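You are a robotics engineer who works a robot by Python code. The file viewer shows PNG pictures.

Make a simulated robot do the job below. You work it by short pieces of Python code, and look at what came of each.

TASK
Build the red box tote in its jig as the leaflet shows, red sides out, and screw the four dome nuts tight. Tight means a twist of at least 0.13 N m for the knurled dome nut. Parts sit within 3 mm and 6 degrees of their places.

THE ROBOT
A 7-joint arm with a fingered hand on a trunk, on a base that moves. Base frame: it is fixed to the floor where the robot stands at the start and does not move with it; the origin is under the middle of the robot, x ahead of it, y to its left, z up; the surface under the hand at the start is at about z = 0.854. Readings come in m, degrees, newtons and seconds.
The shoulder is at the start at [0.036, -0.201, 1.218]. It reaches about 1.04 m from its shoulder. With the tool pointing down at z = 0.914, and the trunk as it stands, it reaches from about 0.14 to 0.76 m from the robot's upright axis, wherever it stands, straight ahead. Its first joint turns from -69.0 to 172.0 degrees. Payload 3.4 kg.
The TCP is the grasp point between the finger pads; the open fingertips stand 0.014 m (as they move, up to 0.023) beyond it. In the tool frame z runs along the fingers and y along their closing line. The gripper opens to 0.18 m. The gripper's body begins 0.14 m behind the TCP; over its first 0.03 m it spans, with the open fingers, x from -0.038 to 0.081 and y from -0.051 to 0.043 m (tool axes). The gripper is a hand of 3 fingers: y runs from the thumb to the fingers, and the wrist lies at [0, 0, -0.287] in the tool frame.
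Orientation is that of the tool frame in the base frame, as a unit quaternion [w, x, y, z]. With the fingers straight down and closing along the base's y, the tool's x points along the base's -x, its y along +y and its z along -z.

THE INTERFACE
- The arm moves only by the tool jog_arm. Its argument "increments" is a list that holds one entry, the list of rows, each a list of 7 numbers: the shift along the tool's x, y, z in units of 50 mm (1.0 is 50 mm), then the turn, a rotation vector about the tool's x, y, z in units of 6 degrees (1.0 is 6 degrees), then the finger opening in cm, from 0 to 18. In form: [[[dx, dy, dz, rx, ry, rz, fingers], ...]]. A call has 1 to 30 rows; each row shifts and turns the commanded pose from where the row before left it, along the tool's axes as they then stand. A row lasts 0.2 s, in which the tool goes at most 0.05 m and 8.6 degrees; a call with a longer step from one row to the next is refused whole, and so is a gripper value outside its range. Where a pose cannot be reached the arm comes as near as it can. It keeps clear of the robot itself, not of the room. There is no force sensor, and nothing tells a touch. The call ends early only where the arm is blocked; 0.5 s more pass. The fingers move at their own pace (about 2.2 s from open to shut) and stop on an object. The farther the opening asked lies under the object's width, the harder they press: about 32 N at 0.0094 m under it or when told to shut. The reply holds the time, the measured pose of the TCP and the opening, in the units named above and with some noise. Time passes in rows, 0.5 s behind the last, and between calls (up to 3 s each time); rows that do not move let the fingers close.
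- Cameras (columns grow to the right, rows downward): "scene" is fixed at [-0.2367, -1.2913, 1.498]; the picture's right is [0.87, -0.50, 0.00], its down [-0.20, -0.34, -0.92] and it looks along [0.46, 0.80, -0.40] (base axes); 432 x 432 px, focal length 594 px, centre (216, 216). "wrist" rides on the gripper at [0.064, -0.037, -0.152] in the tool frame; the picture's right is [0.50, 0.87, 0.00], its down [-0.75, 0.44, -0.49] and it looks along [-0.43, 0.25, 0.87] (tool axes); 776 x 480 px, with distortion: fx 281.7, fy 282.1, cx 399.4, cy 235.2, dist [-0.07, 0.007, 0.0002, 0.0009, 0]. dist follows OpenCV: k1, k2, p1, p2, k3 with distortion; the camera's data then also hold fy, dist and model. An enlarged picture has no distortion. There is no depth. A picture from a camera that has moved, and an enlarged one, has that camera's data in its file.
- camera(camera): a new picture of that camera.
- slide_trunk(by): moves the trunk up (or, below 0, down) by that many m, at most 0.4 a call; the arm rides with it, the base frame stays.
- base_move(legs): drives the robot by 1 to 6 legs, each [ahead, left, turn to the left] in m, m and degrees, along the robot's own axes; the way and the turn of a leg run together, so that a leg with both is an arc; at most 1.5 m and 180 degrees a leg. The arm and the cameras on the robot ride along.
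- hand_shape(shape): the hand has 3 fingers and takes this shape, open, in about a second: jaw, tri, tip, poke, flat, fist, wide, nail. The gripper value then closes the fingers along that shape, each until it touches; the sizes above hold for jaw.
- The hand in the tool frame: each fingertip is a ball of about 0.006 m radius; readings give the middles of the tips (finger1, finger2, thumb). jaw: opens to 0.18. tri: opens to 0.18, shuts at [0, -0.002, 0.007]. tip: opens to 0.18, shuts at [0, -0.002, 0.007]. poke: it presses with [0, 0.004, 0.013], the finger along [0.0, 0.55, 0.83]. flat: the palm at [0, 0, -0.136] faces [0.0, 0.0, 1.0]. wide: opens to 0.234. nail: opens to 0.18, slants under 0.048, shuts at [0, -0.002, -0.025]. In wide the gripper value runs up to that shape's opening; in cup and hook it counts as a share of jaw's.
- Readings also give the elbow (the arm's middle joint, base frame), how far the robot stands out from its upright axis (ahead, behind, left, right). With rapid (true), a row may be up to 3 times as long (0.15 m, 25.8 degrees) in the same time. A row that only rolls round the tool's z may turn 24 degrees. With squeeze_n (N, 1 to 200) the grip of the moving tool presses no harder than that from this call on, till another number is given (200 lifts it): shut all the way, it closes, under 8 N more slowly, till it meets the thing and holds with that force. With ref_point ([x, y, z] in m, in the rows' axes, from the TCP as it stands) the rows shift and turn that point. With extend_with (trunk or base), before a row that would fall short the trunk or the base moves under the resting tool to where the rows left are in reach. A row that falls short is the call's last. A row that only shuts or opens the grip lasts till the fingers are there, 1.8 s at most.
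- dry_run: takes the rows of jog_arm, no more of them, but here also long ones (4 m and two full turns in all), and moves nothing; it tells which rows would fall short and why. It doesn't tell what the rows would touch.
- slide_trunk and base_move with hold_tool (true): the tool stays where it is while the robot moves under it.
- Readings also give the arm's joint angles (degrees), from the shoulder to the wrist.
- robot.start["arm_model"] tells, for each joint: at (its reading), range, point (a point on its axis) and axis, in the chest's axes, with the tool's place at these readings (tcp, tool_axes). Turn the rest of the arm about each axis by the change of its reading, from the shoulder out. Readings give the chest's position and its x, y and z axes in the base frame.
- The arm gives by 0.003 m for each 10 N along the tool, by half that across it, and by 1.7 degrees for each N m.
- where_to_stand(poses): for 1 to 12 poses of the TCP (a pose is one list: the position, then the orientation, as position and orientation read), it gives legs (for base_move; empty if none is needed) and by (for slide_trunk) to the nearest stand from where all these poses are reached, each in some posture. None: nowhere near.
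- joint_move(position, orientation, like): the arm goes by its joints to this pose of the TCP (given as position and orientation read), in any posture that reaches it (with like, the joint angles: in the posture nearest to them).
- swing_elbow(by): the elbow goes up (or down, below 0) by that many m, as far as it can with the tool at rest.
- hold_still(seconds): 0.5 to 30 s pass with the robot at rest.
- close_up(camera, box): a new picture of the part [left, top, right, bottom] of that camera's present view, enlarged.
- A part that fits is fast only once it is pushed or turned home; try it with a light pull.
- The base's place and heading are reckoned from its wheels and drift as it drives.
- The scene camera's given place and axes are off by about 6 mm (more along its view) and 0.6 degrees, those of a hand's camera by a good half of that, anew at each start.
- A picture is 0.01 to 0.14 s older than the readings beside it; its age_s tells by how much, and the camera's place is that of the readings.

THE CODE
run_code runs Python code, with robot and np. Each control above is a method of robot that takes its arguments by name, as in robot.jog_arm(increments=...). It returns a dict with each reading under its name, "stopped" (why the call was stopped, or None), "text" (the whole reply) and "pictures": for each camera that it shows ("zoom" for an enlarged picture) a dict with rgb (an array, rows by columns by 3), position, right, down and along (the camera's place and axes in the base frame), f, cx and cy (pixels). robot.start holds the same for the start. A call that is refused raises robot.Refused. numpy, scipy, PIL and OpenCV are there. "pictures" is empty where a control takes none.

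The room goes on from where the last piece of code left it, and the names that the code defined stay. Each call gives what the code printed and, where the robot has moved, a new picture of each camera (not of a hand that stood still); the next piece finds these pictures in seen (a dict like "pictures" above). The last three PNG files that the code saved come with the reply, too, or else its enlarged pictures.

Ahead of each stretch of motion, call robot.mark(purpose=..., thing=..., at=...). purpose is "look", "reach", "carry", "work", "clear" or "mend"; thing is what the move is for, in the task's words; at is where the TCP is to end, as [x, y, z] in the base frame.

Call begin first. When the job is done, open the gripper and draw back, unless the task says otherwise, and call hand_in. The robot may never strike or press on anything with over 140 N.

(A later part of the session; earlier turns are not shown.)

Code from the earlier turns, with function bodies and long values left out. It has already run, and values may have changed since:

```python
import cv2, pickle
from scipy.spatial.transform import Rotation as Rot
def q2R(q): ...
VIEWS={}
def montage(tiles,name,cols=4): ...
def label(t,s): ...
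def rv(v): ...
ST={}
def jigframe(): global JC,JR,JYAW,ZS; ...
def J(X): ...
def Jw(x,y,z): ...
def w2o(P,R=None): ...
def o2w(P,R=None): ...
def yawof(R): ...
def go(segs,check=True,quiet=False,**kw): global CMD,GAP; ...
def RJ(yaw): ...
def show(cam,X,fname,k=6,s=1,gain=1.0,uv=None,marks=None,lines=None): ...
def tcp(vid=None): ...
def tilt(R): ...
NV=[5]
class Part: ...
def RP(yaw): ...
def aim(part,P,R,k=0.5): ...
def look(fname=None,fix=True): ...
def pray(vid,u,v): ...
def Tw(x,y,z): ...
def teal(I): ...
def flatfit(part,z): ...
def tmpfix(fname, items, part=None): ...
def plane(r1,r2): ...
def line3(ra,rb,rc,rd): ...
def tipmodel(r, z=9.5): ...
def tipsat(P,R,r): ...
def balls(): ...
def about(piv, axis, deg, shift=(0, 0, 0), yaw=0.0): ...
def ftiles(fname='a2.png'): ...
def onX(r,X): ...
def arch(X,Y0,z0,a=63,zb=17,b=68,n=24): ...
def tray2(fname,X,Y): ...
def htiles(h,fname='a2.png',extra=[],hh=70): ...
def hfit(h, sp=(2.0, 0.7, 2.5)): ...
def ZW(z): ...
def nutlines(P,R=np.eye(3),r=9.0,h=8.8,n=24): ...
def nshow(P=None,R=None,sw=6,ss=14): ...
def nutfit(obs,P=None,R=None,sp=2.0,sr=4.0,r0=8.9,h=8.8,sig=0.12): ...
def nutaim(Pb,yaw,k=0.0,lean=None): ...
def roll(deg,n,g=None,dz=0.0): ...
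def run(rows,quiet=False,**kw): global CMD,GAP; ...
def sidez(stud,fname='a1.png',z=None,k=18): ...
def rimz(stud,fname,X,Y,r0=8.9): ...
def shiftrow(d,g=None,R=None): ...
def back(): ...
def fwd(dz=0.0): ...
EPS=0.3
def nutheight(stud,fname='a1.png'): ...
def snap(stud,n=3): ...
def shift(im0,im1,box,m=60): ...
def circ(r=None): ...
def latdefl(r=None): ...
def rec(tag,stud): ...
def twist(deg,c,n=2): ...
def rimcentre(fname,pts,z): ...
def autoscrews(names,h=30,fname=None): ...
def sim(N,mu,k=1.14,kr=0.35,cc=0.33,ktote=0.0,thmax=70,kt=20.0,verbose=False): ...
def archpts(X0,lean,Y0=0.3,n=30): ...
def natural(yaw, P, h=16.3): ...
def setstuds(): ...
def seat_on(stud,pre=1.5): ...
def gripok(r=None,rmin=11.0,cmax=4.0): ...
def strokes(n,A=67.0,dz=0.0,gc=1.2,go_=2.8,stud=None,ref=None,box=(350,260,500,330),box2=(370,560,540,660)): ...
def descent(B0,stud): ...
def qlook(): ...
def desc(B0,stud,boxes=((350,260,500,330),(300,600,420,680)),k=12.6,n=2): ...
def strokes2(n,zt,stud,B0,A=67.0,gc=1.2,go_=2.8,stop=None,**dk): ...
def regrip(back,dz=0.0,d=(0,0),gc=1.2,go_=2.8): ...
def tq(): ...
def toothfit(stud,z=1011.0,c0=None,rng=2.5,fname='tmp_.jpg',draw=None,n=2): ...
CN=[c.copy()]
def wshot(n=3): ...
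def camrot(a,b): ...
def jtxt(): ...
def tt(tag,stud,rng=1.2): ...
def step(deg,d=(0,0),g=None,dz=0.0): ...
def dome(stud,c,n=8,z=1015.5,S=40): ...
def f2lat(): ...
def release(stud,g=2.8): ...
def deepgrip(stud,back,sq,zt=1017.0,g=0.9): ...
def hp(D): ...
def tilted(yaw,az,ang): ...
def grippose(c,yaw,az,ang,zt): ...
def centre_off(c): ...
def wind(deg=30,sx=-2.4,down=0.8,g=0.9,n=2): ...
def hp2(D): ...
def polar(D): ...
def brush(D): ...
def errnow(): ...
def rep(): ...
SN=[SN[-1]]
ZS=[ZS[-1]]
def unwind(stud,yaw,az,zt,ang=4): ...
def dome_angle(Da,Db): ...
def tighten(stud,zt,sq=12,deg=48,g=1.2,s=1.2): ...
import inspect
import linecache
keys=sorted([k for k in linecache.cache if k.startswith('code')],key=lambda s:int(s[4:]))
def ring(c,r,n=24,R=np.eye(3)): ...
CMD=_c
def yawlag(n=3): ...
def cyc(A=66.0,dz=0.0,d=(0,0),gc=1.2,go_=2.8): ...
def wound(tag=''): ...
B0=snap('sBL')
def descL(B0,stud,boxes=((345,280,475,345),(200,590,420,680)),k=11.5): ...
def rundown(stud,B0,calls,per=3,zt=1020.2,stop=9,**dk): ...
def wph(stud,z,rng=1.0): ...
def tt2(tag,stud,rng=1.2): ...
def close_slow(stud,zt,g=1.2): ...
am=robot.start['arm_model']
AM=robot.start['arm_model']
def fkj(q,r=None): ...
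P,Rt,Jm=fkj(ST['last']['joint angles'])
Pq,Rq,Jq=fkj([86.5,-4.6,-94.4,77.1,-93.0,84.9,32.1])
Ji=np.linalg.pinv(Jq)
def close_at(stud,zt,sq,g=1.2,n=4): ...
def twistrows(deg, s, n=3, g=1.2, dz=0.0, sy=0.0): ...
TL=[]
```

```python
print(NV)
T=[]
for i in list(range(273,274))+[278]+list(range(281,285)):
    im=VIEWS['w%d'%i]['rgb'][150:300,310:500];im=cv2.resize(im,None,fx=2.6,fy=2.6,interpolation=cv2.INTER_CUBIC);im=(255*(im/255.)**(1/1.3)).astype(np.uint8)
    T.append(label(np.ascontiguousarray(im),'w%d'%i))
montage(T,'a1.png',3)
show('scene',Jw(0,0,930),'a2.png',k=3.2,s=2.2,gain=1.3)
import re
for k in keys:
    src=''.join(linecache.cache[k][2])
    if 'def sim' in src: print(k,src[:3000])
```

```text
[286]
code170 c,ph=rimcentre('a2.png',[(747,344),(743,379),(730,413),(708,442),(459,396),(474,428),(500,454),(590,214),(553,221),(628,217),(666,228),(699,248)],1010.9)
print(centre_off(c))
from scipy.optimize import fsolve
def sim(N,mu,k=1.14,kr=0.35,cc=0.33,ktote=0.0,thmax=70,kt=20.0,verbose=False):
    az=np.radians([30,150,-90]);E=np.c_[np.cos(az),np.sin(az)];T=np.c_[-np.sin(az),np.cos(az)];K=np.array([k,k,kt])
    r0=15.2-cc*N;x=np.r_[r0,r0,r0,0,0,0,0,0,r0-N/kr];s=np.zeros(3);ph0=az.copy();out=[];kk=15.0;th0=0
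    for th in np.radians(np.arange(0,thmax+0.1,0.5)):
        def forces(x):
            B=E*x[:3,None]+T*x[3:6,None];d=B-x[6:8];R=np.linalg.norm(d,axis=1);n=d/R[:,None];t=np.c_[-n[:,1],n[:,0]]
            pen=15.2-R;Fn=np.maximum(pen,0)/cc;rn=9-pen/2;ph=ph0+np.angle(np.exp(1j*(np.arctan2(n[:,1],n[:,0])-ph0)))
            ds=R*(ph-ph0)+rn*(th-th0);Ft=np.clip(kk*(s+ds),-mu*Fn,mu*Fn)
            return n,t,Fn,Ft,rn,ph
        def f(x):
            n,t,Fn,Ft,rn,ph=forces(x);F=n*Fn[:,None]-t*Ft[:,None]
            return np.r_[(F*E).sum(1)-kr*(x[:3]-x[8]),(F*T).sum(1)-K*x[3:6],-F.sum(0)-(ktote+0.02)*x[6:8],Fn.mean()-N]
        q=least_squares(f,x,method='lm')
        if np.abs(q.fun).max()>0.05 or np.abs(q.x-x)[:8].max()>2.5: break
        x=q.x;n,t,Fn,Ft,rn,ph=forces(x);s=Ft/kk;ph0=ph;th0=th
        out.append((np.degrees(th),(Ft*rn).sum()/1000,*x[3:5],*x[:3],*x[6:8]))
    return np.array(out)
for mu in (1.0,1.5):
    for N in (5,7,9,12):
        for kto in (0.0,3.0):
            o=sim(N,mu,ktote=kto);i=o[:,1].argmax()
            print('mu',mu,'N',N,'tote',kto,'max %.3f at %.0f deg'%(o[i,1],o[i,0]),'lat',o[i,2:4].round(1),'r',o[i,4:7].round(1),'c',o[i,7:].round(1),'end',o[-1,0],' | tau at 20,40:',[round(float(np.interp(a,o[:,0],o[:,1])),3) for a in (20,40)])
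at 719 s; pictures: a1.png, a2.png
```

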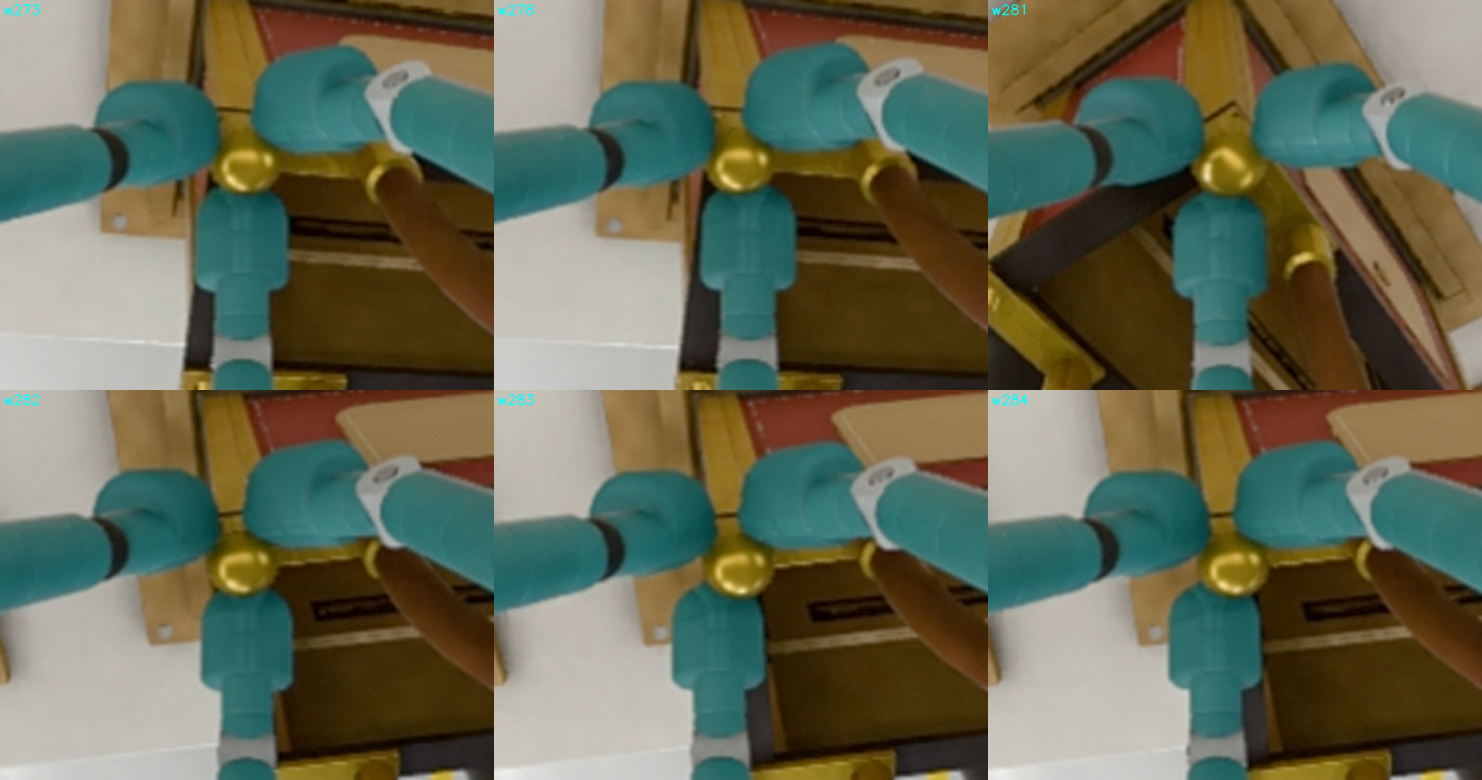

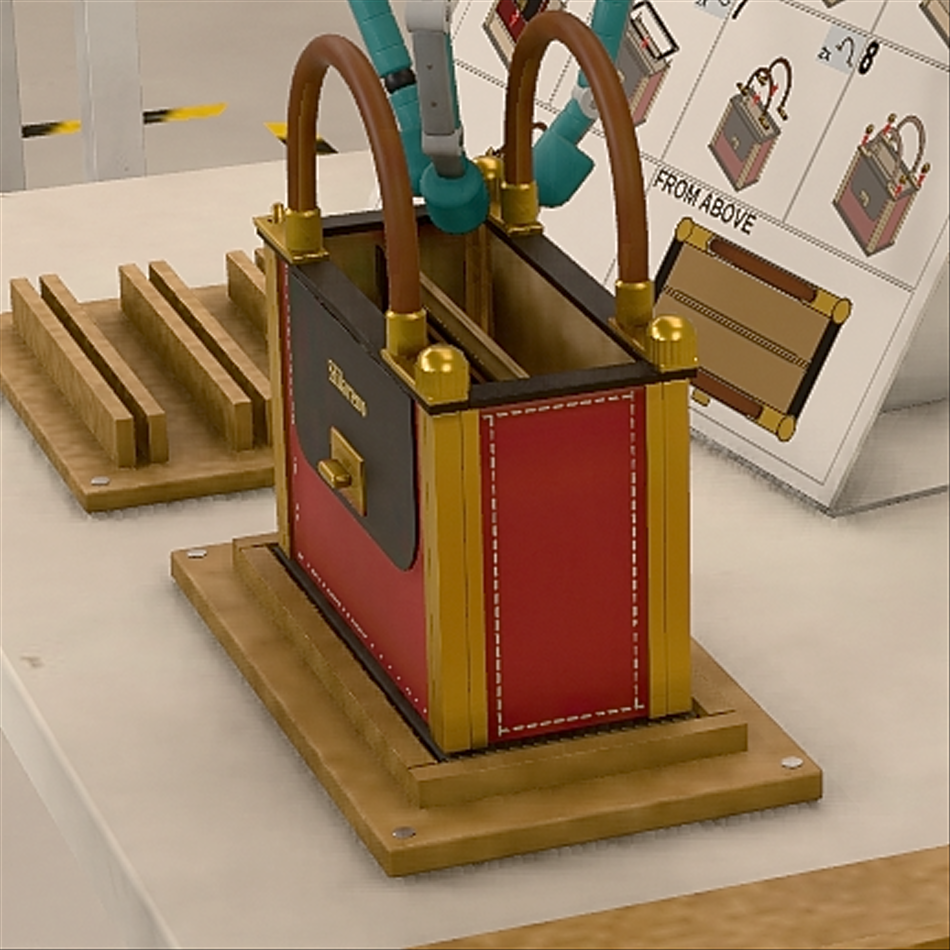

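```python
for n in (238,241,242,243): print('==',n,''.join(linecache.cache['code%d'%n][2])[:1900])
print(len(SN),np.round(ZS,2))
T=[]
for i,s in enumerate(SN):
    im=np.clip(s,0,255);im=(255*(im/255.)**(1/1.3)).astype(np.uint8)[200:700,150:750];T.append(label(np.ascontiguousarray(cv2.resize(im,None,fx=0.6,fy=0.6)),'%d z %.1f'%(i,ZS[i])))
montage(T,'a1.png',4)
```

```text
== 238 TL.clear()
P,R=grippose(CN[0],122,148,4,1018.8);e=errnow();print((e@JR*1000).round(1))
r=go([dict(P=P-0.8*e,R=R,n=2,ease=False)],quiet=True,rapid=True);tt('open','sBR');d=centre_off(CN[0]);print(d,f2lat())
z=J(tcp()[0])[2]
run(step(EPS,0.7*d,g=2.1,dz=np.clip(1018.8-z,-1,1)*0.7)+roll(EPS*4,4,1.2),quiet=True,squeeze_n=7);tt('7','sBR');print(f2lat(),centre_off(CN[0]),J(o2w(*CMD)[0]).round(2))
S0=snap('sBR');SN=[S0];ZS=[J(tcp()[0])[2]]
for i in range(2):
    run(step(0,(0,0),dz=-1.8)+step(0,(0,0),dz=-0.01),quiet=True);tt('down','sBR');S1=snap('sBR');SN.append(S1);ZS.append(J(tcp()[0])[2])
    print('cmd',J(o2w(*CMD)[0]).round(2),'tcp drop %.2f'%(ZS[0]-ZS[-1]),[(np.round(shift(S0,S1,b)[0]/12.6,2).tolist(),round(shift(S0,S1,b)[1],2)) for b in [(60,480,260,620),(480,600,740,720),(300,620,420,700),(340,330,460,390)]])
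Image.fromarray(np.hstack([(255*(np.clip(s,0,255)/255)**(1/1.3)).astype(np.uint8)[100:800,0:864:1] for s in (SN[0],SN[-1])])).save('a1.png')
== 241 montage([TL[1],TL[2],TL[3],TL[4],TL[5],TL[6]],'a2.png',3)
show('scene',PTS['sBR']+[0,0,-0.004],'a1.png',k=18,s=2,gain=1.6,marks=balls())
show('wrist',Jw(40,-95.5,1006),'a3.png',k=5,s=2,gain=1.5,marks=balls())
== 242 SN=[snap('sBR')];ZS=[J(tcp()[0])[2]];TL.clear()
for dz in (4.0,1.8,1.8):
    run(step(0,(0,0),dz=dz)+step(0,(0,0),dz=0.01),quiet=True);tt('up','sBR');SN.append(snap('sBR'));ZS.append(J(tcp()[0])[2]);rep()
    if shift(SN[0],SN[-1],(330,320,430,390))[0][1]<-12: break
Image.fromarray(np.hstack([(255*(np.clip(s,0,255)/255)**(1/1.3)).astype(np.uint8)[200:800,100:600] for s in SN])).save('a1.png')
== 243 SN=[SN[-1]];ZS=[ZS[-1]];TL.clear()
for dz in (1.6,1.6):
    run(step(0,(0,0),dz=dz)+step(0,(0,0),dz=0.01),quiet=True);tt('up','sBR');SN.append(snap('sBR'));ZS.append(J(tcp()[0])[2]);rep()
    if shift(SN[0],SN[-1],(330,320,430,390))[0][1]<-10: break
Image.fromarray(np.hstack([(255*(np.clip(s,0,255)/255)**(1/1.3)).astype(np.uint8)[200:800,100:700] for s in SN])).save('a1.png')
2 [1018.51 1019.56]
at 719 s; pictures: a1.png
```

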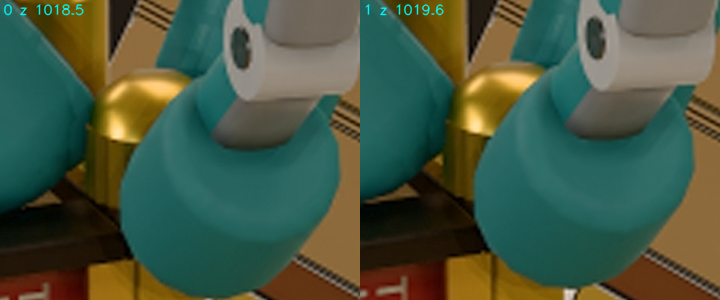

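```python
def repose(stud,yaw,az,zt,ang=4,rng=1.5):
    P,R=grippose(CN[0],yaw,az,ang,zt);e=errnow()
    dy=abs((yawof(R)-yawof(o2w(*CMD)[1])+180)%360-180)
    go([dict(P=P-0.8*e,R=R,n=1 if dy<15 else 2 if dy<50 else 3,ease=False)],quiet=True,rapid=True);return tt2('open',stud,rng=rng)
def hard(stud,sq,deg=36,n=4,lead=2,g=0.9,s=0.6,dz=0.4):
    rows=[[0,0,dz/lead/50,0,0,EPS/6,g]]*lead+twistrows(deg,s,n,g)+[[0,0,0,0,0,0,2.9]]
    r=run(rows,quiet=True,squeeze_n=sq,rapid=True)
    if circ()[1]<18.5: ST['last']=robot.hold_still(seconds=0.5)
    return tt2('%gN'%sq,stud,rng=2.4)
TL=[]
repose('sBL',198,215,1017.2)
if close_at('sBL',1017.0,7.5):
    sidez('sBL','a1.png')
    hard('sBL',17)
montage(TL,'a2.png',3)
```

```text
open  t 719.7 tcp [  40.4   96.  1017.2] yaw 198.1 lag 0.12 | nut [40.1 95.2] tool [-0.1  0.6] ph 6.5 (64) | r 20.8 f2 0.32 [[21.3, 1.1, 8.3], [20.3, 0.4, 8.5], [20.6, -0.0, 7.0]]
shut  t 721.2 tcp [  39.5   95.6 1016.8] yaw 196.5 lag 0.04 | nut [40.1 95.1] tool [0.9 0.5] ph 7.0 (49) | r 12.9 f2 0.00 [[14.3, 0.3, 7.0], [11.7, -0.7, 5.8], [12.5, 0.5, 4.9]]
17N   t 724.1 tcp [  39.2   96.3 1016.8] yaw 159.8 lag -0.00 | nut [40.5 95.3] tool [1.8 0.2] ph 6.6 (69) | r 20.1 f2 -0.64 [[20.4, -0.5, 7.2], [19.9, -0.7, 7.1], [19.8, -0.8, 6.8]]
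at 724 s; pictures: scene, wrist, a1.png, a2.png
```

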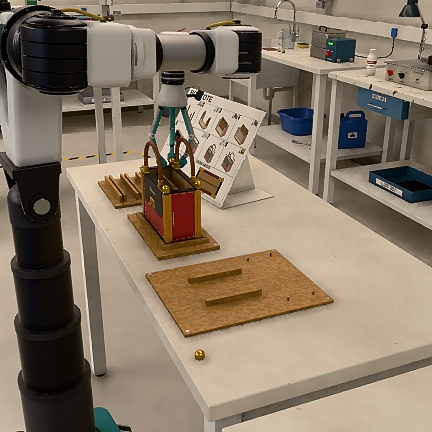

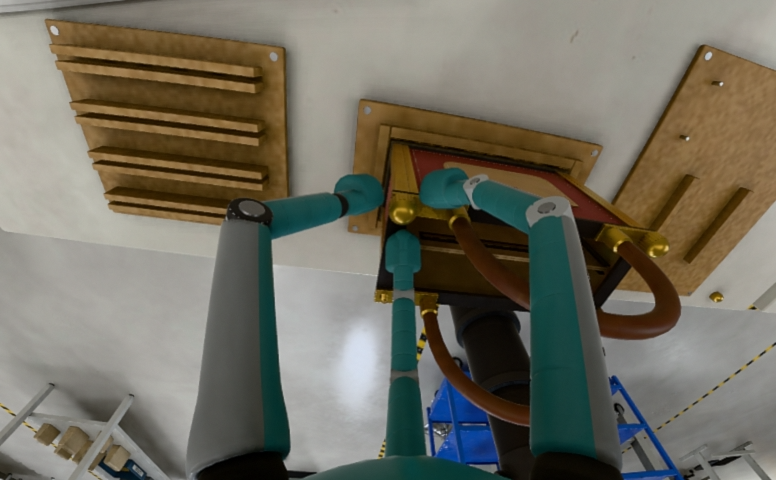

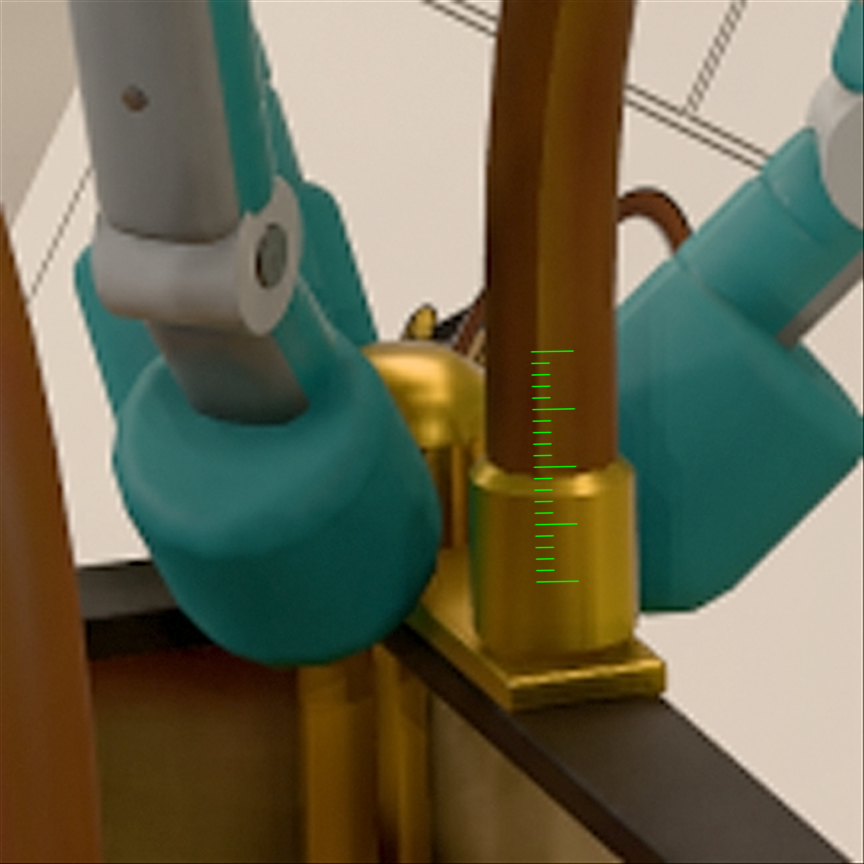

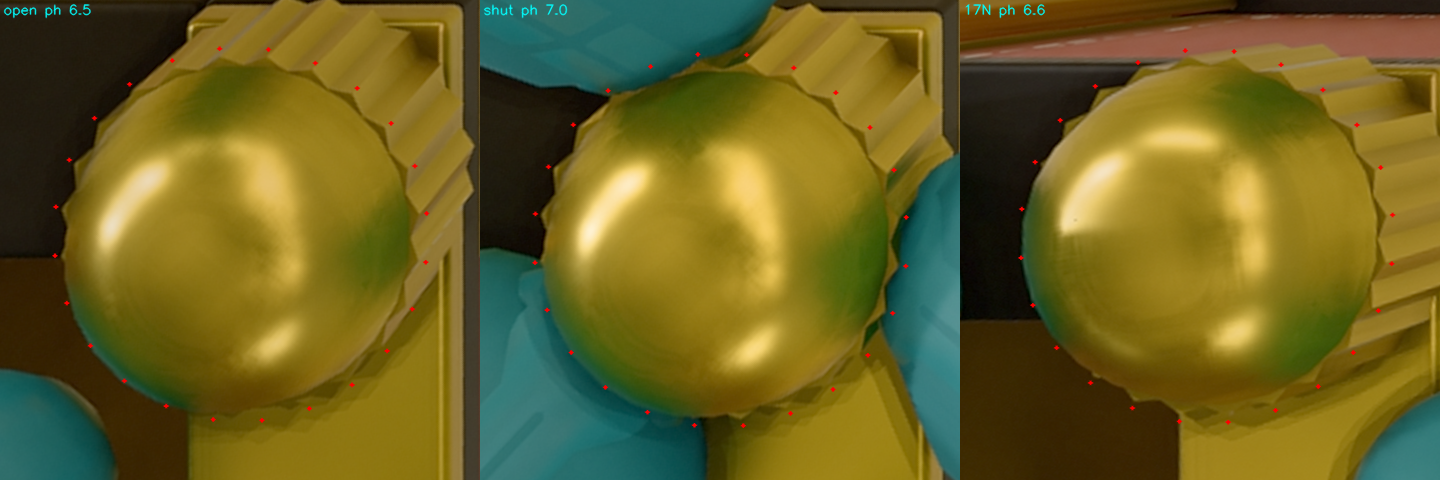

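```python
QL=[]
def qlog(tag,rolled):
    r=ST['last'];q=np.array(r['joint angles']);Pm,Rm=tcp();Pw,Rw=o2w(*CMD)
    Po,Ro=w2o(Pm,Rm);e=np.r_[Po-CMD[0],Rot.from_matrix(Ro@CMD[1].T).as_rotvec()];Jq=fkj(q)[2];eq=np.degrees(np.linalg.pinv(Jq)@e)
    QL.append((tag,rolled,q,e,eq));print('        q7-roll %.2f  q1-6 %s  e7(cam) %.2f  err %s'%(q[6]-rolled,q[:6],eq[6],(e[:3]*1000).round(1)))
def slowtwist(stud,sq,steps,deg,g=1.2,lim=2.5,rmin=11.0,log=True):
    c00=CN[0].copy();rolled=0.0;okk=True
    if log: qlog('start',0)
    for i in range(steps):
        run([[0,0,0,0,0,deg/6,g]],quiet=True,squeeze_n=sq);rolled+=deg;tt2('+%d'%rolled,stud,rng=1.0)
        if log: qlog('load',rolled)
        L=latdefl()
        if circ()[1]<rmin or np.linalg.norm(CN[0]-c00)>lim or abs(L[0][1]-L[1][1])>7.5: print('enough');okk=False;break
    run([[0,0,0,0,0,0,2.9]],quiet=True)
    if circ()[1]<18.5: ST['last']=robot.hold_still(seconds=0.5)
    tt2('open',stud,rng=2.2)
    if log: qlog('free',rolled)
    return rolled
TL=[]
repose('sBL',199,215,1017.3)
if close_at('sBL',1017.2,7.5):
    rolled=slowtwist('sBL',13,12,3.0)
    for i in range(4):
        ST['last']=robot.hold_still(seconds=0.5);qlook();qlog('free',rolled)
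montage([cv2.resize(t,None,fx=0.6,fy=0.6) for t in TL],'a2.png',5)
```

```text
open  t 725.1 tcp [  40.    96.5 1017.3] yaw 199.3 lag 0.29 | nut [40.5 95.2] tool [0.4 1.2] ph 6.5 (65) | r 20.5 f2 -0.28 [[20.5, -0.4, 7.1], [21.2, -0.7, 6.5], [19.8, -0.2, 7.1]]
shut  t 726.7 tcp [  40.4   96.  1016.4] yaw 197.8 lag 0.30 | nut [40.6 95.3] tool [0.4 0.6] ph 6.2 (49) | r 13.7 f2 0.50 [[14.8, 0.5, 7.0], [13.1, 0.4, 6.2], [12.9, -0.4, 5.7]]
        q7-roll -22.20  q1-6 [ 86.2  -6.4 -95.3  72.  -89.2  86.5]  e7(cam) -0.76  err [ 2.7  0.2 -1.4]
+3    t 727.4 tcp [  39.9   95.6 1016.2] yaw 194.6 lag 0.19 | nut [40.6 95.1] tool [0.9 0.5] ph 6.2 (43) | r 11.9 f2 0.07 [[12.6, -0.6, 6.4], [11.5, -0.2, 6.0], [11.5, 0.1, 5.3]]
        q7-roll -21.60  q1-6 [ 86.4  -6.4 -95.4  72.3 -89.4  86.4]  e7(cam) -0.19  err [ 2.1 -0.  -1.6]
+6    t 728.1 tcp [  39.9   95.8 1016.2] yaw 191.9 lag 0.43 | nut [40.5 95.1] tool [0.8 0.6] ph 6.2 (41) | r 11.9 f2 -0.39 [[12.6, -0.6, 6.4], [11.5, -0.2, 6.0], [11.5, 0.1, 5.3]]
        q7-roll -22.40  q1-6 [ 86.3  -6.7 -95.4  71.6 -89.1  86.8]  e7(cam) -0.89  err [ 2.2  0.1 -1.6]
+9    t 729.3 tcp [  40.    96.  1016.1] yaw 188.6 lag 0.13 | nut [41.2 96. ] tool [1.6 0.1] ph 6.0 (41) | r 13.1 f2 -0.35 [[15.0, -0.9, 5.7], [11.4, -1.1, 5.5], [12.7, -0.1, 5.8]]
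        q7-roll -22.00  q1-6 [ 86.3  -6.6 -95.4  71.8 -89.2  86.6]  e7(cam) -0.52  err [ 2.3  0.3 -1.7]
+12   t 730.2 tcp [  39.8   96.  1016.3] yaw 185.7 lag 0.23 | nut [40.9 96.1] tool [ 1.4 -0.2] ph 6.1 (45) | r 12.2 f2 -0.17 [[12.6, -1.4, 6.0], [11.4, -1.1, 5.5], [12.7, -0.1, 5.8]]
        q7-roll -21.90  q1-6 [ 86.3  -6.5 -95.4  72.1 -89.3  86.4]  e7(cam) -0.41  err [ 2.1  0.4 -1.5]
+15   t 731.1 tcp [  39.9   97.3 1016.2] yaw 182.6 lag 0.12 | nut [40.5 96.1] tool [0.8 1. ] ph 5.8 (37) | r 12.3 f2 3.51 [[13.8, -0.8, 5.6], [10.6, 3.7, 5.7], [11.4, 0.1, 6.0]]
        q7-roll -21.90  q1-6 [ 86.2  -6.5 -95.3  72.  -89.2  86.3]  e7(cam) -0.42  err [ 2.4  1.6 -1.6]
+18   t 732.4 tcp [  40.1   97.5 1016.1] yaw 179.5 lag 0.06 | nut [40.9 96. ] tool [1.1 1.3] ph 5.2 (38) | r 12.1 f2 2.34 [[14.1, -0.8, 5.9], [10.0, 2.4, 6.0], [11.4, 0.1, 6.0]]
        q7-roll -21.90  q1-6 [ 86.3  -6.7 -95.4  71.7 -89.2  86.5]  e7(cam) -0.46  err [ 2.5  1.8 -1.7]
+21   t 733.1 tcp [  40.6   97.2 1016.1] yaw 176.8 lag 0.32 | nut [41.7 95.6] tool [1.5 1.3] ph 5.9 (36) | r 12.3 f2 1.60 [[14.3, -2.4, 6.1], [10.5, 1.7, 6.2], [11.4, 0.1, 6.0]]
        q7-roll -22.30  q1-6 [ 86.3  -6.5 -95.4  71.8 -89.1  86.4]  e7(cam) -0.85  err [ 3.   1.4 -1.7]
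+24   t 733.8 tcp [  40.5   97.3 1016. ] yaw 173.8 lag 0.38 | nut [41.6 95.7] tool [1.5 1.3] ph 5.4 (38) | r 12.8 f2 0.93 [[14.3, -2.4, 6.1], [11.1, 0.6, 5.8], [12.5, -0.2, 4.7]]
        q7-roll -22.10  q1-6 [ 86.4  -6.5 -95.5  72.1 -89.3  86.3]  e7(cam) -0.61  err [ 3.   1.6 -1.8]
+27   t 734.5 tcp [  40.3   97.2 1016. ] yaw 170.6 lag 0.22 | nut [41.3 95.6] tool [1.5 1.1] ph 5.3 (41) | r 12.4 f2 0.50 [[14.3, -3.8, 5.9], [9.9, 0.2, 6.2], [12.5, -0.2, 4.7]]
        q7-roll -22.10  q1-6 [ 86.3  -6.6 -95.4  71.8 -89.1  86.4]  e7(cam) -0.56  err [ 2.7  1.4 -1.8]
+30   t 735.2 tcp [  41.1   97.7 1016.1] yaw 167.8 lag 0.33 | nut [41.7 95.6] tool [1.2 1.6] ph 4.8 (43) | r 12.4 f2 0.11 [[14.2, -2.0, 6.2], [11.1, -0.3, 6.4], [11.4, -0.1, 5.4]]
        q7-roll -22.00  q1-6 [ 86.5  -6.6 -95.5  72.1 -89.4  86.3]  e7(cam) -0.58  err [ 3.6  1.8 -1.7]
+33   t 736.1 tcp [  41.1   97.5 1016. ] yaw 164.8 lag 0.42 | nut [41.6 95.5] tool [1.1 1.6] ph 5.5 (44) | r 12.3 f2 -0.14 [[13.8, -3.6, 6.6], [11.1, -0.3, 6.4], [11.4, -0.1, 5.4]]
        q7-roll -22.20  q1-6 [ 86.5  -6.7 -95.5  71.8 -89.2  86.5]  e7(cam) -0.91  err [ 3.6  1.7 -1.8]
+36   t 737.2 tcp [  40.5   97.  1016. ] yaw 161.7 lag 0.23 | nut [40.8 95.2] tool [1.  1.3] ph 3.6 (23) | r 10.2 f2 -0.17 [[10.6, -5.0, 4.7], [9.3, -0.3, 5.1], [8.9, 0.4, 5.1]]
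        q7-roll -21.80  q1-6 [ 86.4  -6.5 -95.5  72.1 -89.2  86.3]  e7(cam) -0.54  err [ 3.   1.2 -1.8]
enough
open  t 738.7 tcp [  40.1   95.9 1016.2] yaw 161.5 lag 0.05 | nut [40.4 95.2] tool [0.6 0.3] ph 5.7 (67) | r 20.3 f2 0.11 [[20.2, -0.1, 7.0], [21.3, -0.3, 7.0], [19.2, 0.5, 6.8]]
        q7-roll -21.70  q1-6 [ 86.4  -6.4 -95.5  72.1 -89.2  86.3]  e7(cam) -0.30  err [ 2.4  0.2 -1.7]
        q7-roll -21.70  q1-6 [ 86.4  -6.4 -95.5  72.1 -89.2  86.3]  e7(cam) -0.30  err [ 2.4  0.2 -1.6]
        q7-roll -21.70  q1-6 [ 86.4  -6.5 -95.5  72.1 -89.2  86.3]  e7(cam) -0.31  err [ 2.4  0.2 -1.6]
        q7-roll -21.70  q1-6 [ 86.4  -6.5 -95.5  72.1 -89.2  86.3]  e7(cam) -0.30  err [ 2.4  0.2 -1.6]
        q7-roll -21.70  q1-6 [ 86.4  -6.5 -95.5  72.1 -89.2  86.3]  e7(cam) -0.30  err [ 2.4  0.2 -1.6]
at 741 s; pictures: scene, wrist, a2.png
```

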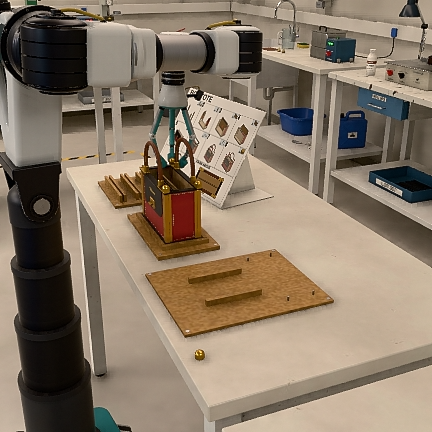

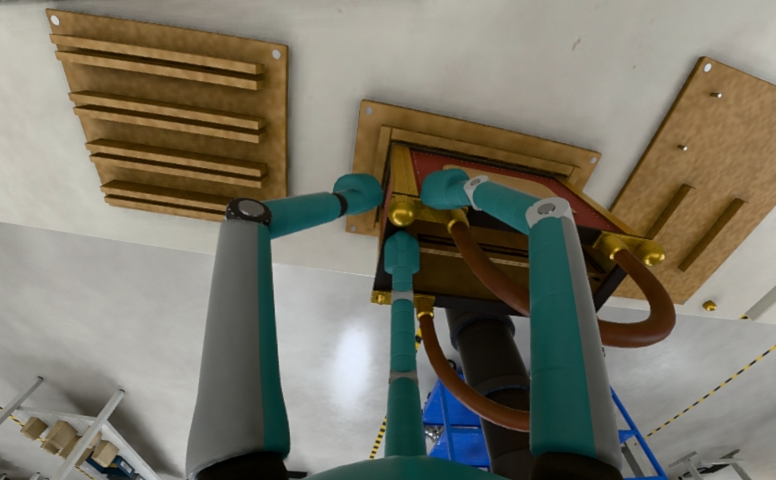

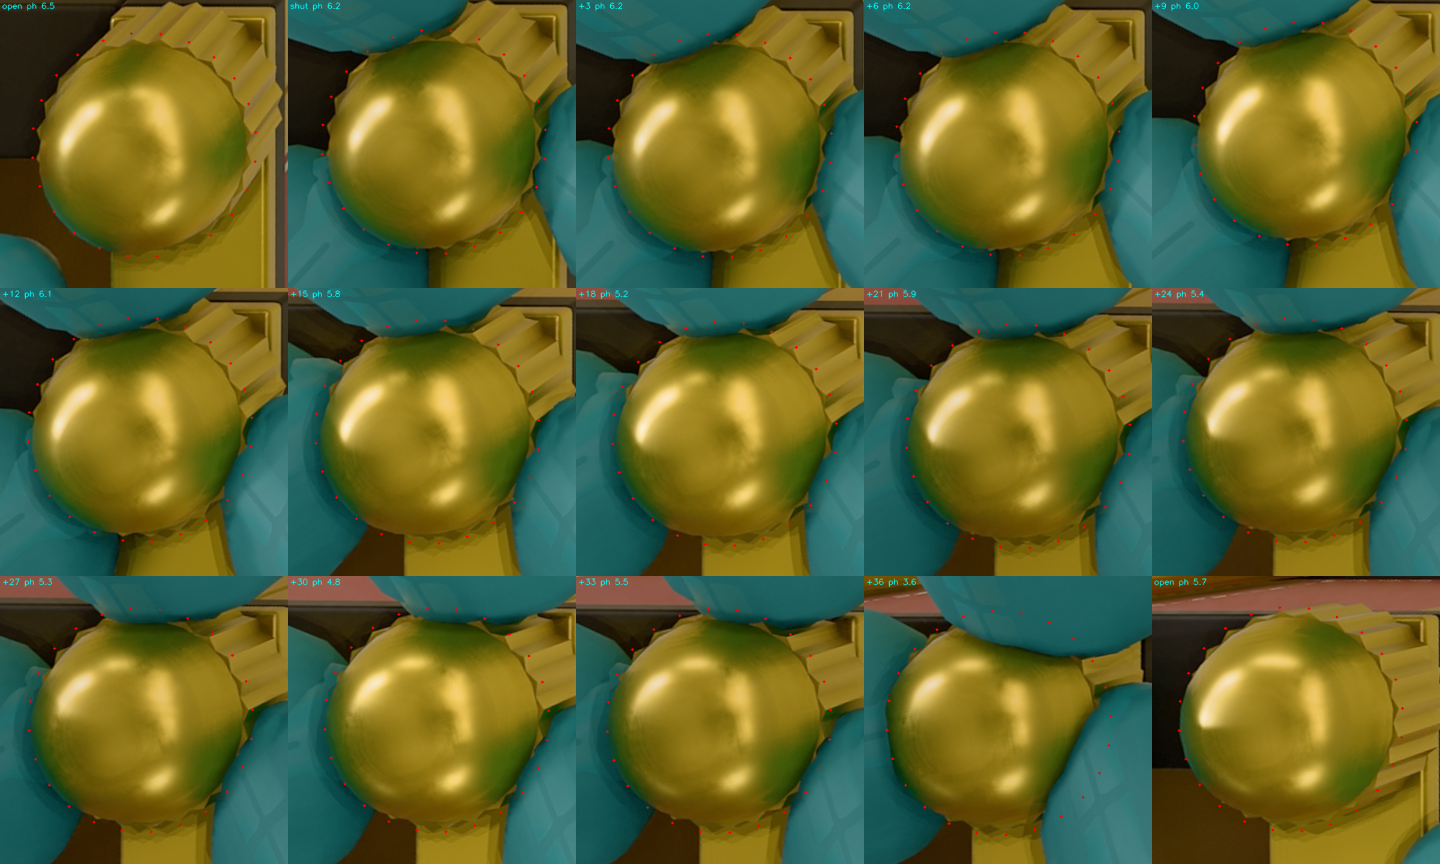

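```python
def long_stroke(stud,sq=9,zt=1019.6,y0=213,A=66,s=0.0,n=3,lead=3,g=1.2,ang=0.01,az=255,peek=True):
    repose(stud,y0+lead*EPS,az,zt,ang=ang)
    d=centre_off(CN[0]);z=J(tcp()[0])[2]
    rows=step(EPS,0.7*d,g=g,dz=np.clip(zt-z,-1,1)*0.7)+roll(EPS*(lead-1),lead-1,g)+twistrows(A,s,n,g)
    if peek:
        run(rows,quiet=True,squeeze_n=sq,rapid=True);tt2('wound',stud,rng=2.2);run([[0,0,0,0,0,0,2.9]],quiet=True)
    else: run(rows+[[0,0,0,0,0,0,2.9]],quiet=True,squeeze_n=sq,rapid=True)
    if circ()[1]<18.5: ST['last']=robot.hold_still(seconds=0.5)
    return tt2('let go',stud,rng=2.4)
TL=[];OS=[]
for i in range(2):
    long_stroke('sBL');OS.append(snap('sBL',3))
    a=shift(B0,OS[-1],(360,290,460,335));f=shift(B0,OS[-1],(470,440,680,700));f2=shift(B0,OS[-1],(200,590,420,680))
    print('   dome',a[0].round(2),'ferrule',f[0].round(2),'frame',f2[0].round(2),'descent %.2f %.2f'%((a[0][1]-f[0][1])/11.5,(a[0][1]-f2[0][1])/11.5))
montage(TL,'a2.png',3);sidez('sBL','a1.png')
```

```text
open  t 741.9 tcp [  38.8   96.2 1019.3] yaw 214.1 lag 0.17 | nut [40.4 95.1] tool [0.7 1.9] ph 6.0 (72) | r 20.3 f2 0.11 [[20.2, -0.1, 7.0], [21.3, -0.3, 7.0], [19.2, 0.5, 6.8]]
wound t 743.7 tcp [  40.7   95.6 1019.9] yaw 147.1 lag 0.08 | nut [38.1 95.4] tool [-2.1  1.7] ph 5.0 (32) | r 12.6 f2 -0.95 [[10.1, -4.9, 6.2], [14.3, -0.8, 7.0], [11.4, 0.4, 5.7]]
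let go t 745.8 tcp [  39.5   95.5 1019.9] yaw 147.1 lag 0.10 | nut [39.9 95.5] tool [ 0.4 -0.1] ph 4.6 (75) | r 21.2 f2 -0.17 [[21.0, -0.8, 7.2], [21.0, -0.6, 7.0], [21.6, 0.2, 7.0]]
   dome [-12.89  40.08] ferrule [-16.52   6.91] frame [-14.79   9.26] descent 2.88 2.68
open  t 746.9 tcp [  38.9   96.  1018.4] yaw 213.9 lag 0.02 | nut [40.2 95.1] tool [0.6 1.5] ph 5.1 (70) | r 21.2 f2 0.07 [[21.0, -0.8, 7.2], [21.0, -0.6, 7.0], [21.6, 0.2, 7.0]]
wound t 748.7 tcp [  40.7   95.9 1019.4] yaw 147.1 lag 0.13 | nut [38.5 95.3] tool [-1.5  1.8] ph 3.7 (34) | r 12.9 f2 -0.85 [[11.0, -5.0, 6.1], [14.7, -0.8, 6.7], [11.0, 0.2, 6.2]]
let go t 749.9 tcp [  39.1   95.6 1019.5] yaw 147.2 lag 0.24 | nut [40.  95.2] tool [ 1.  -0.1] ph 4.2 (75) | r 20.5 f2 -0.14 [[20.6, 0.6, 7.1], [19.1, -0.5, 7.1], [21.7, 0.5, 6.8]]
   dome [-12.4   40.74] ferrule [-15.83   7.86] frame [-13.89   9.73] descent 2.86 2.70
at 750 s; pictures: scene, wrist, a2.png, a1.png
```

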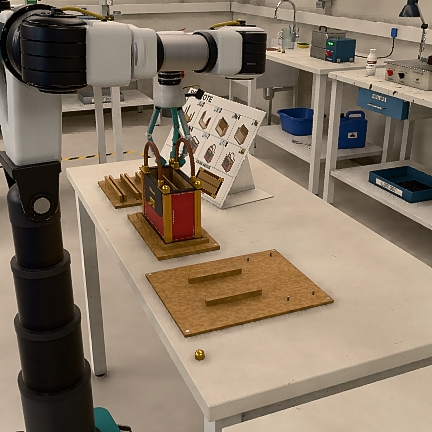

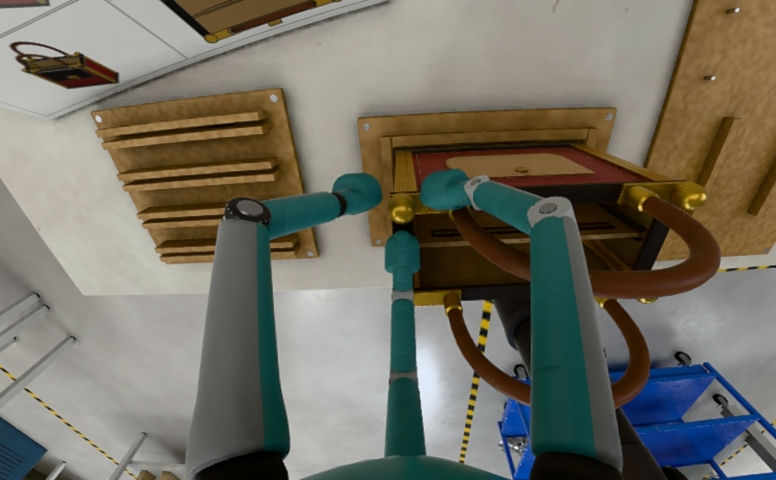

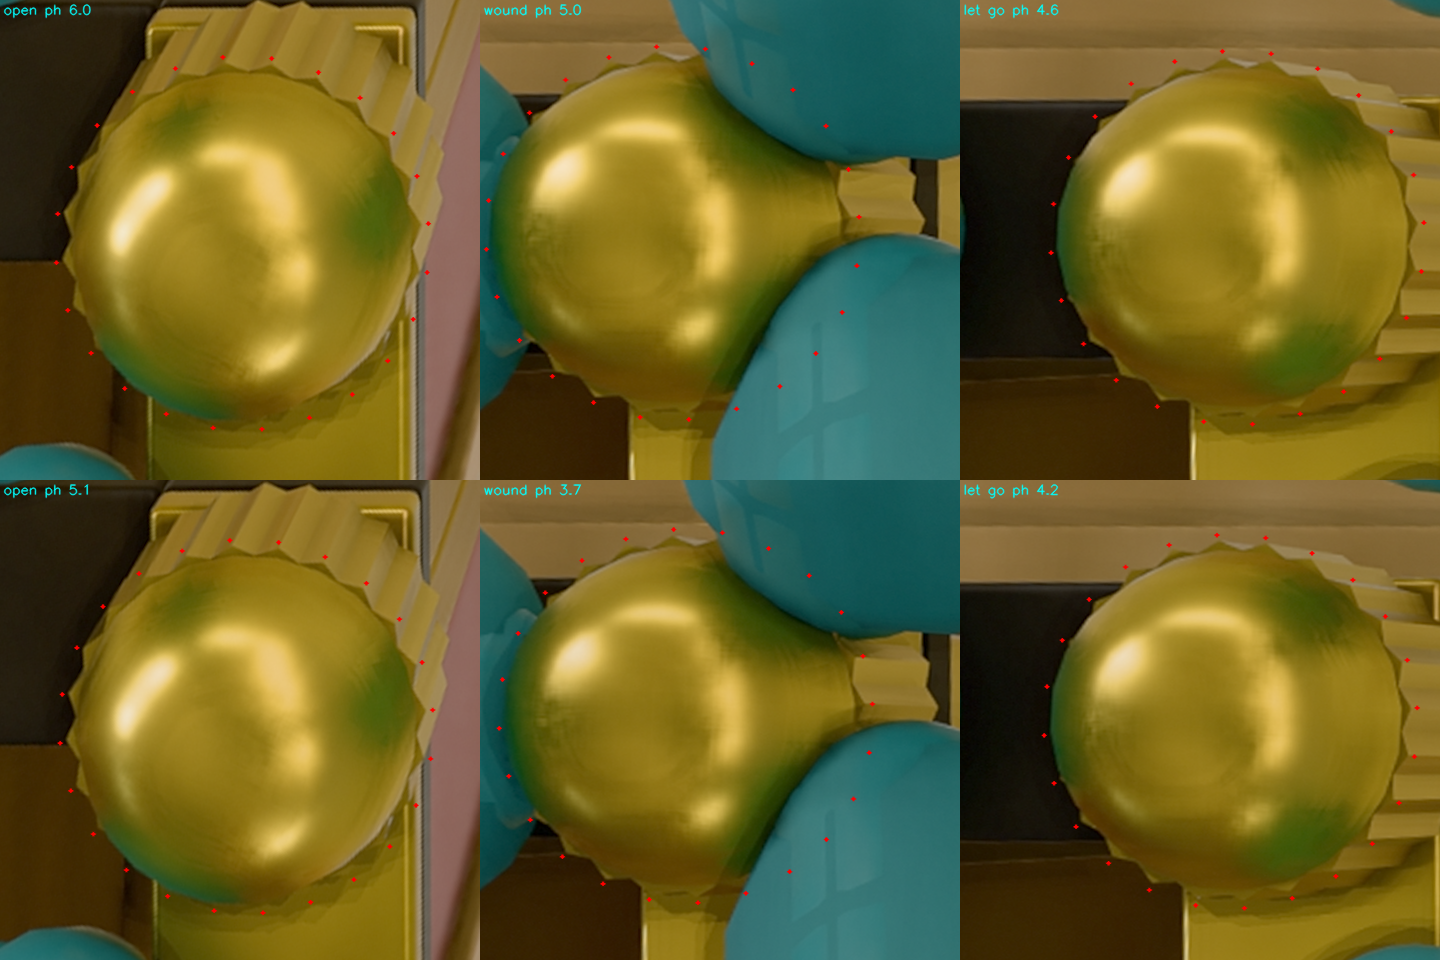

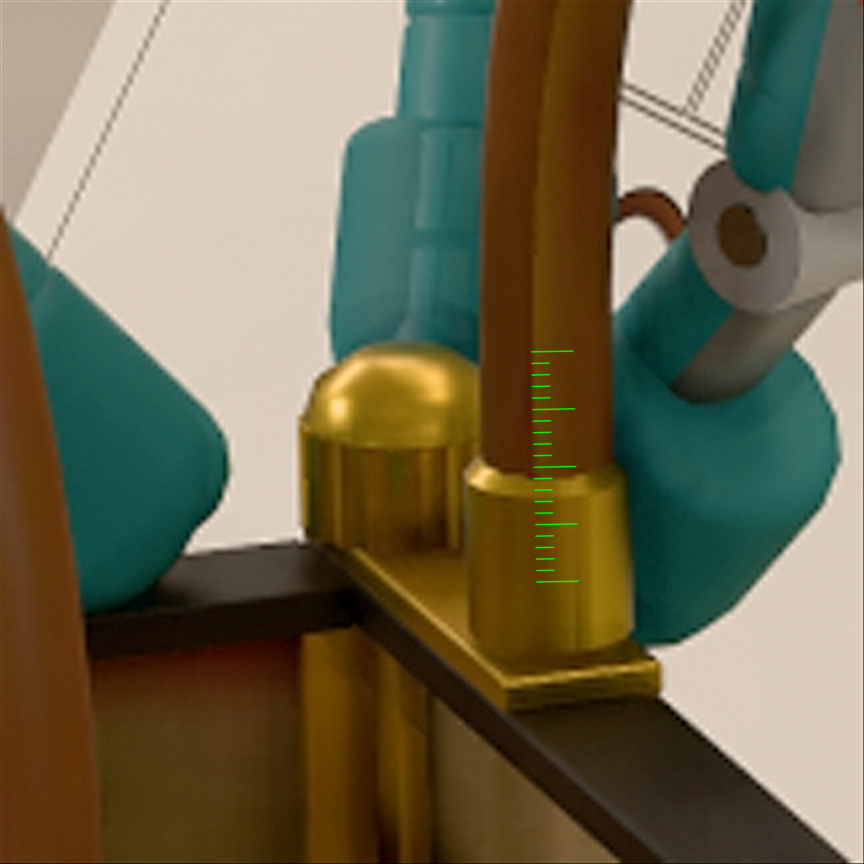

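```python
P0_,R0_,J0=fkj(AM['at']);qn=[86.4,-6.5,-95.5,72.1,-89.2,86.3,10];Pn,Rn,Jn=fkj(qn)
print(J0.round(3));print(Jn.round(3))
for name,c in dict(equal=[1,1,1,1,1,1],taper2=[1,1,1.5,1.5,3,3],taper4=[1,1,2,2,6,6],taper10=[1,1,2,3,10,10]).items():
    C=np.diag(c+[0.0]);A0=R0_.T@J0[:3]@C@J0[:3].T@R0_;An=JR.T@Jn[:3]@C@Jn[:3].T@JR
    s1=0.3/A0[2,2];s2=0.15/((A0[0,0]+A0[1,1])/2)
    print(name,'start (x,y,z tool) scaled to along',(np.diag(A0)*s1).round(2),'| now by along',(np.diag(An)*s1).round(2),'by across',(np.diag(An)*s2).round(2),' joint1 deg/Nm %.3f'%np.degrees(s1/1000))
for t,ro,q,e,eq in QL: print(t,ro,q,((JR.T@e[:3])*1000).round(2),np.degrees(JR.T@e[3:]).round(2),eq.round(2))
```

```text
[[ 0.088 -0.007  0.137 -0.304 -0.143 -0.249  0.   ]
 [ 0.001 -0.104  0.149  0.187  0.251 -0.143 -0.   ]
 [ 0.323  0.126  0.288 -0.193  0.057 -0.011  0.   ]
 [-0.004 -0.999 -0.029 -0.255  0.867 -0.499  0.049]
 [-1.     0.004 -0.882  0.462  0.498  0.866 -0.009]
 [ 0.005 -0.054  0.471  0.849 -0.011 -0.032 -0.999]]
[[ 0.35   0.418 -0.01  -0.373 -0.276 -0.057 -0.   ]
 [ 0.    -0.42   0.322  0.038  0.064 -0.281  0.   ]
 [ 0.396 -0.026  0.37   0.017  0.08   0.013  0.   ]
 [-0.004 -0.067  0.992  0.056  0.196 -0.978 -0.057]
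 [-1.    -0.004  0.109  0.1    0.975  0.202 -0.034]
 [ 0.005 -0.998 -0.067  0.993 -0.109  0.049 -0.998]]
equal start (x,y,z tool) scaled to along [0.28 0.19 0.3 ] | now by along [0.72 0.41 0.39] by across [0.46 0.26 0.25]  joint1 deg/Nm 0.074
taper2 start (x,y,z tool) scaled to along [0.44 0.35 0.3 ] | now by along [0.8  0.54 0.39] by across [0.3  0.21 0.15]  joint1 deg/Nm 0.058
taper4 start (x,y,z tool) scaled to along [0.61 0.51 0.3 ] | now by along [0.91 0.69 0.39] by across [0.24 0.18 0.1 ]  joint1 deg/Nm 0.047
taper10 start (x,y,z tool) scaled to along [0.85 0.72 0.3 ] | now by along [1.13 0.84 0.36] by across [0.22 0.16 0.07]  joint1 deg/Nm 0.042
start 0 [ 86.2  -6.4 -95.3  72.  -89.2  86.5 -22.2] [ 2.61  0.56 -1.43] [0.29 0.08 0.28] [-0.18  0.13  0.02 -0.33 -0.07 -0.28 -0.76]
load 3.0 [ 86.4  -6.4 -95.4  72.3 -89.4  86.4 -18.6] [ 2.1   0.22 -1.58] [ 0.3  -0.31  0.17] [-0.06  0.18 -0.08  0.14 -0.34 -0.41 -0.19]
load 6.0 [ 86.3  -6.7 -95.4  71.6 -89.1  86.8 -16.4] [ 2.12  0.37 -1.57] [-0.04  0.09  0.44] [-0.14 -0.11 -0.08 -0.57 -0.01 -0.02 -0.89]
load 9.0 [ 86.3  -6.6 -95.4  71.8 -89.2  86.6 -13. ] [ 2.2   0.62 -1.7 ] [0.04 0.   0.13] [-0.14 -0.07 -0.08 -0.48 -0.08 -0.13 -0.52]
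load 12.0 [ 86.3  -6.5 -95.4  72.1 -89.3  86.4  -9.9] [ 2.08  0.63 -1.5 ] [ 0.24 -0.16  0.22] [-0.1   0.07 -0.06 -0.13 -0.22 -0.31 -0.41]
load 15.0 [ 86.2  -6.5 -95.3  72.  -89.2  86.3  -6.9] [ 2.18  1.91 -1.63] [ 0.49 -0.04  0.09] [-0.2   0.08  0.04 -0.25 -0.2  -0.49 -0.42]
load 18.0 [ 86.3  -6.7 -95.4  71.7 -89.2  86.5  -3.9] [ 2.3   2.1  -1.72] [ 0.1  -0.08  0.06] [-0.13 -0.26 -0.07 -0.68 -0.14 -0.19 -0.46]
load 21.0 [ 86.3  -6.5 -95.4  71.8 -89.1  86.4  -1.3] [ 2.81  1.78 -1.74] [0.33 0.06 0.3 ] [-0.21 -0.03  0.01 -0.57 -0.1  -0.33 -0.85]
load 24.0 [ 86.4  -6.5 -95.5  72.1 -89.3  86.3   1.9] [ 2.76  1.94 -1.84] [ 0.32 -0.27  0.36] [-0.11 -0.08 -0.08 -0.35 -0.32 -0.41 -0.61]
load 27.0 [ 86.3  -6.6 -95.4  71.8 -89.1  86.4   4.9] [ 2.53  1.76 -1.81] [ 0.21 -0.13  0.21] [-0.13 -0.13 -0.07 -0.5  -0.2  -0.29 -0.56]
load 30.0 [ 86.5  -6.6 -95.5  72.1 -89.4  86.3   8. ] [ 3.37  2.25 -1.68] [ 0.25 -0.39  0.32] [-0.05 -0.18 -0.11 -0.47 -0.37 -0.37 -0.58]
load 33.0 [ 86.5  -6.7 -95.5  71.8 -89.2  86.5  10.8] [ 3.39  2.12 -1.79] [-0.02 -0.19  0.42] [-0.08 -0.37 -0.13 -0.9  -0.18 -0.1  -0.91]
load 36.0 [ 86.4  -6.5 -95.5  72.1 -89.2  86.3  14.2] [ 2.78  1.6  -1.79] [ 0.17 -0.21  0.22] [-0.1  -0.13 -0.09 -0.47 -0.24 -0.28 -0.54]
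free 36.0 [ 86.4  -6.4 -95.5  72.1 -89.2  86.3  14.3] [ 2.37  0.49 -1.66] [ 0.22 -0.13  0.04] [-0.12  0.08 -0.06 -0.19 -0.2  -0.31 -0.3 ]
free 36.0 [ 86.4  -6.4 -95.5  72.1 -89.2  86.3  14.3] [ 2.4   0.49 -1.62] [ 0.23 -0.14  0.05] [-0.12  0.09 -0.06 -0.18 -0.21 -0.31 -0.3 ]
free 36.0 [ 86.4  -6.5 -95.5  72.1 -89.2  86.3  14.3] [ 2.37  0.5  -1.59] [ 0.23 -0.13  0.05] [-0.11  0.09 -0.05 -0.17 -0.21 -0.31 -0.31]
free 36.0 [ 86.4  -6.5 -95.5  72.1 -89.2  86.3  14.3] [ 2.37  0.49 -1.59] [ 0.23 -0.14  0.05] [-0.11  0.09 -0.06 -0.17 -0.21 -0.31 -0.3 ]
free 36.0 [ 86.4  -6.5 -95.5  72.1 -89.2  86.3  14.3] [ 2.37  0.48 -1.59] [ 0.23 -0.14  0.05] [-0.11  0.09 -0.05 -0.17 -0.21 -0.31 -0.3 ]
at 750 s; pictures: none, as the robot has not moved
```

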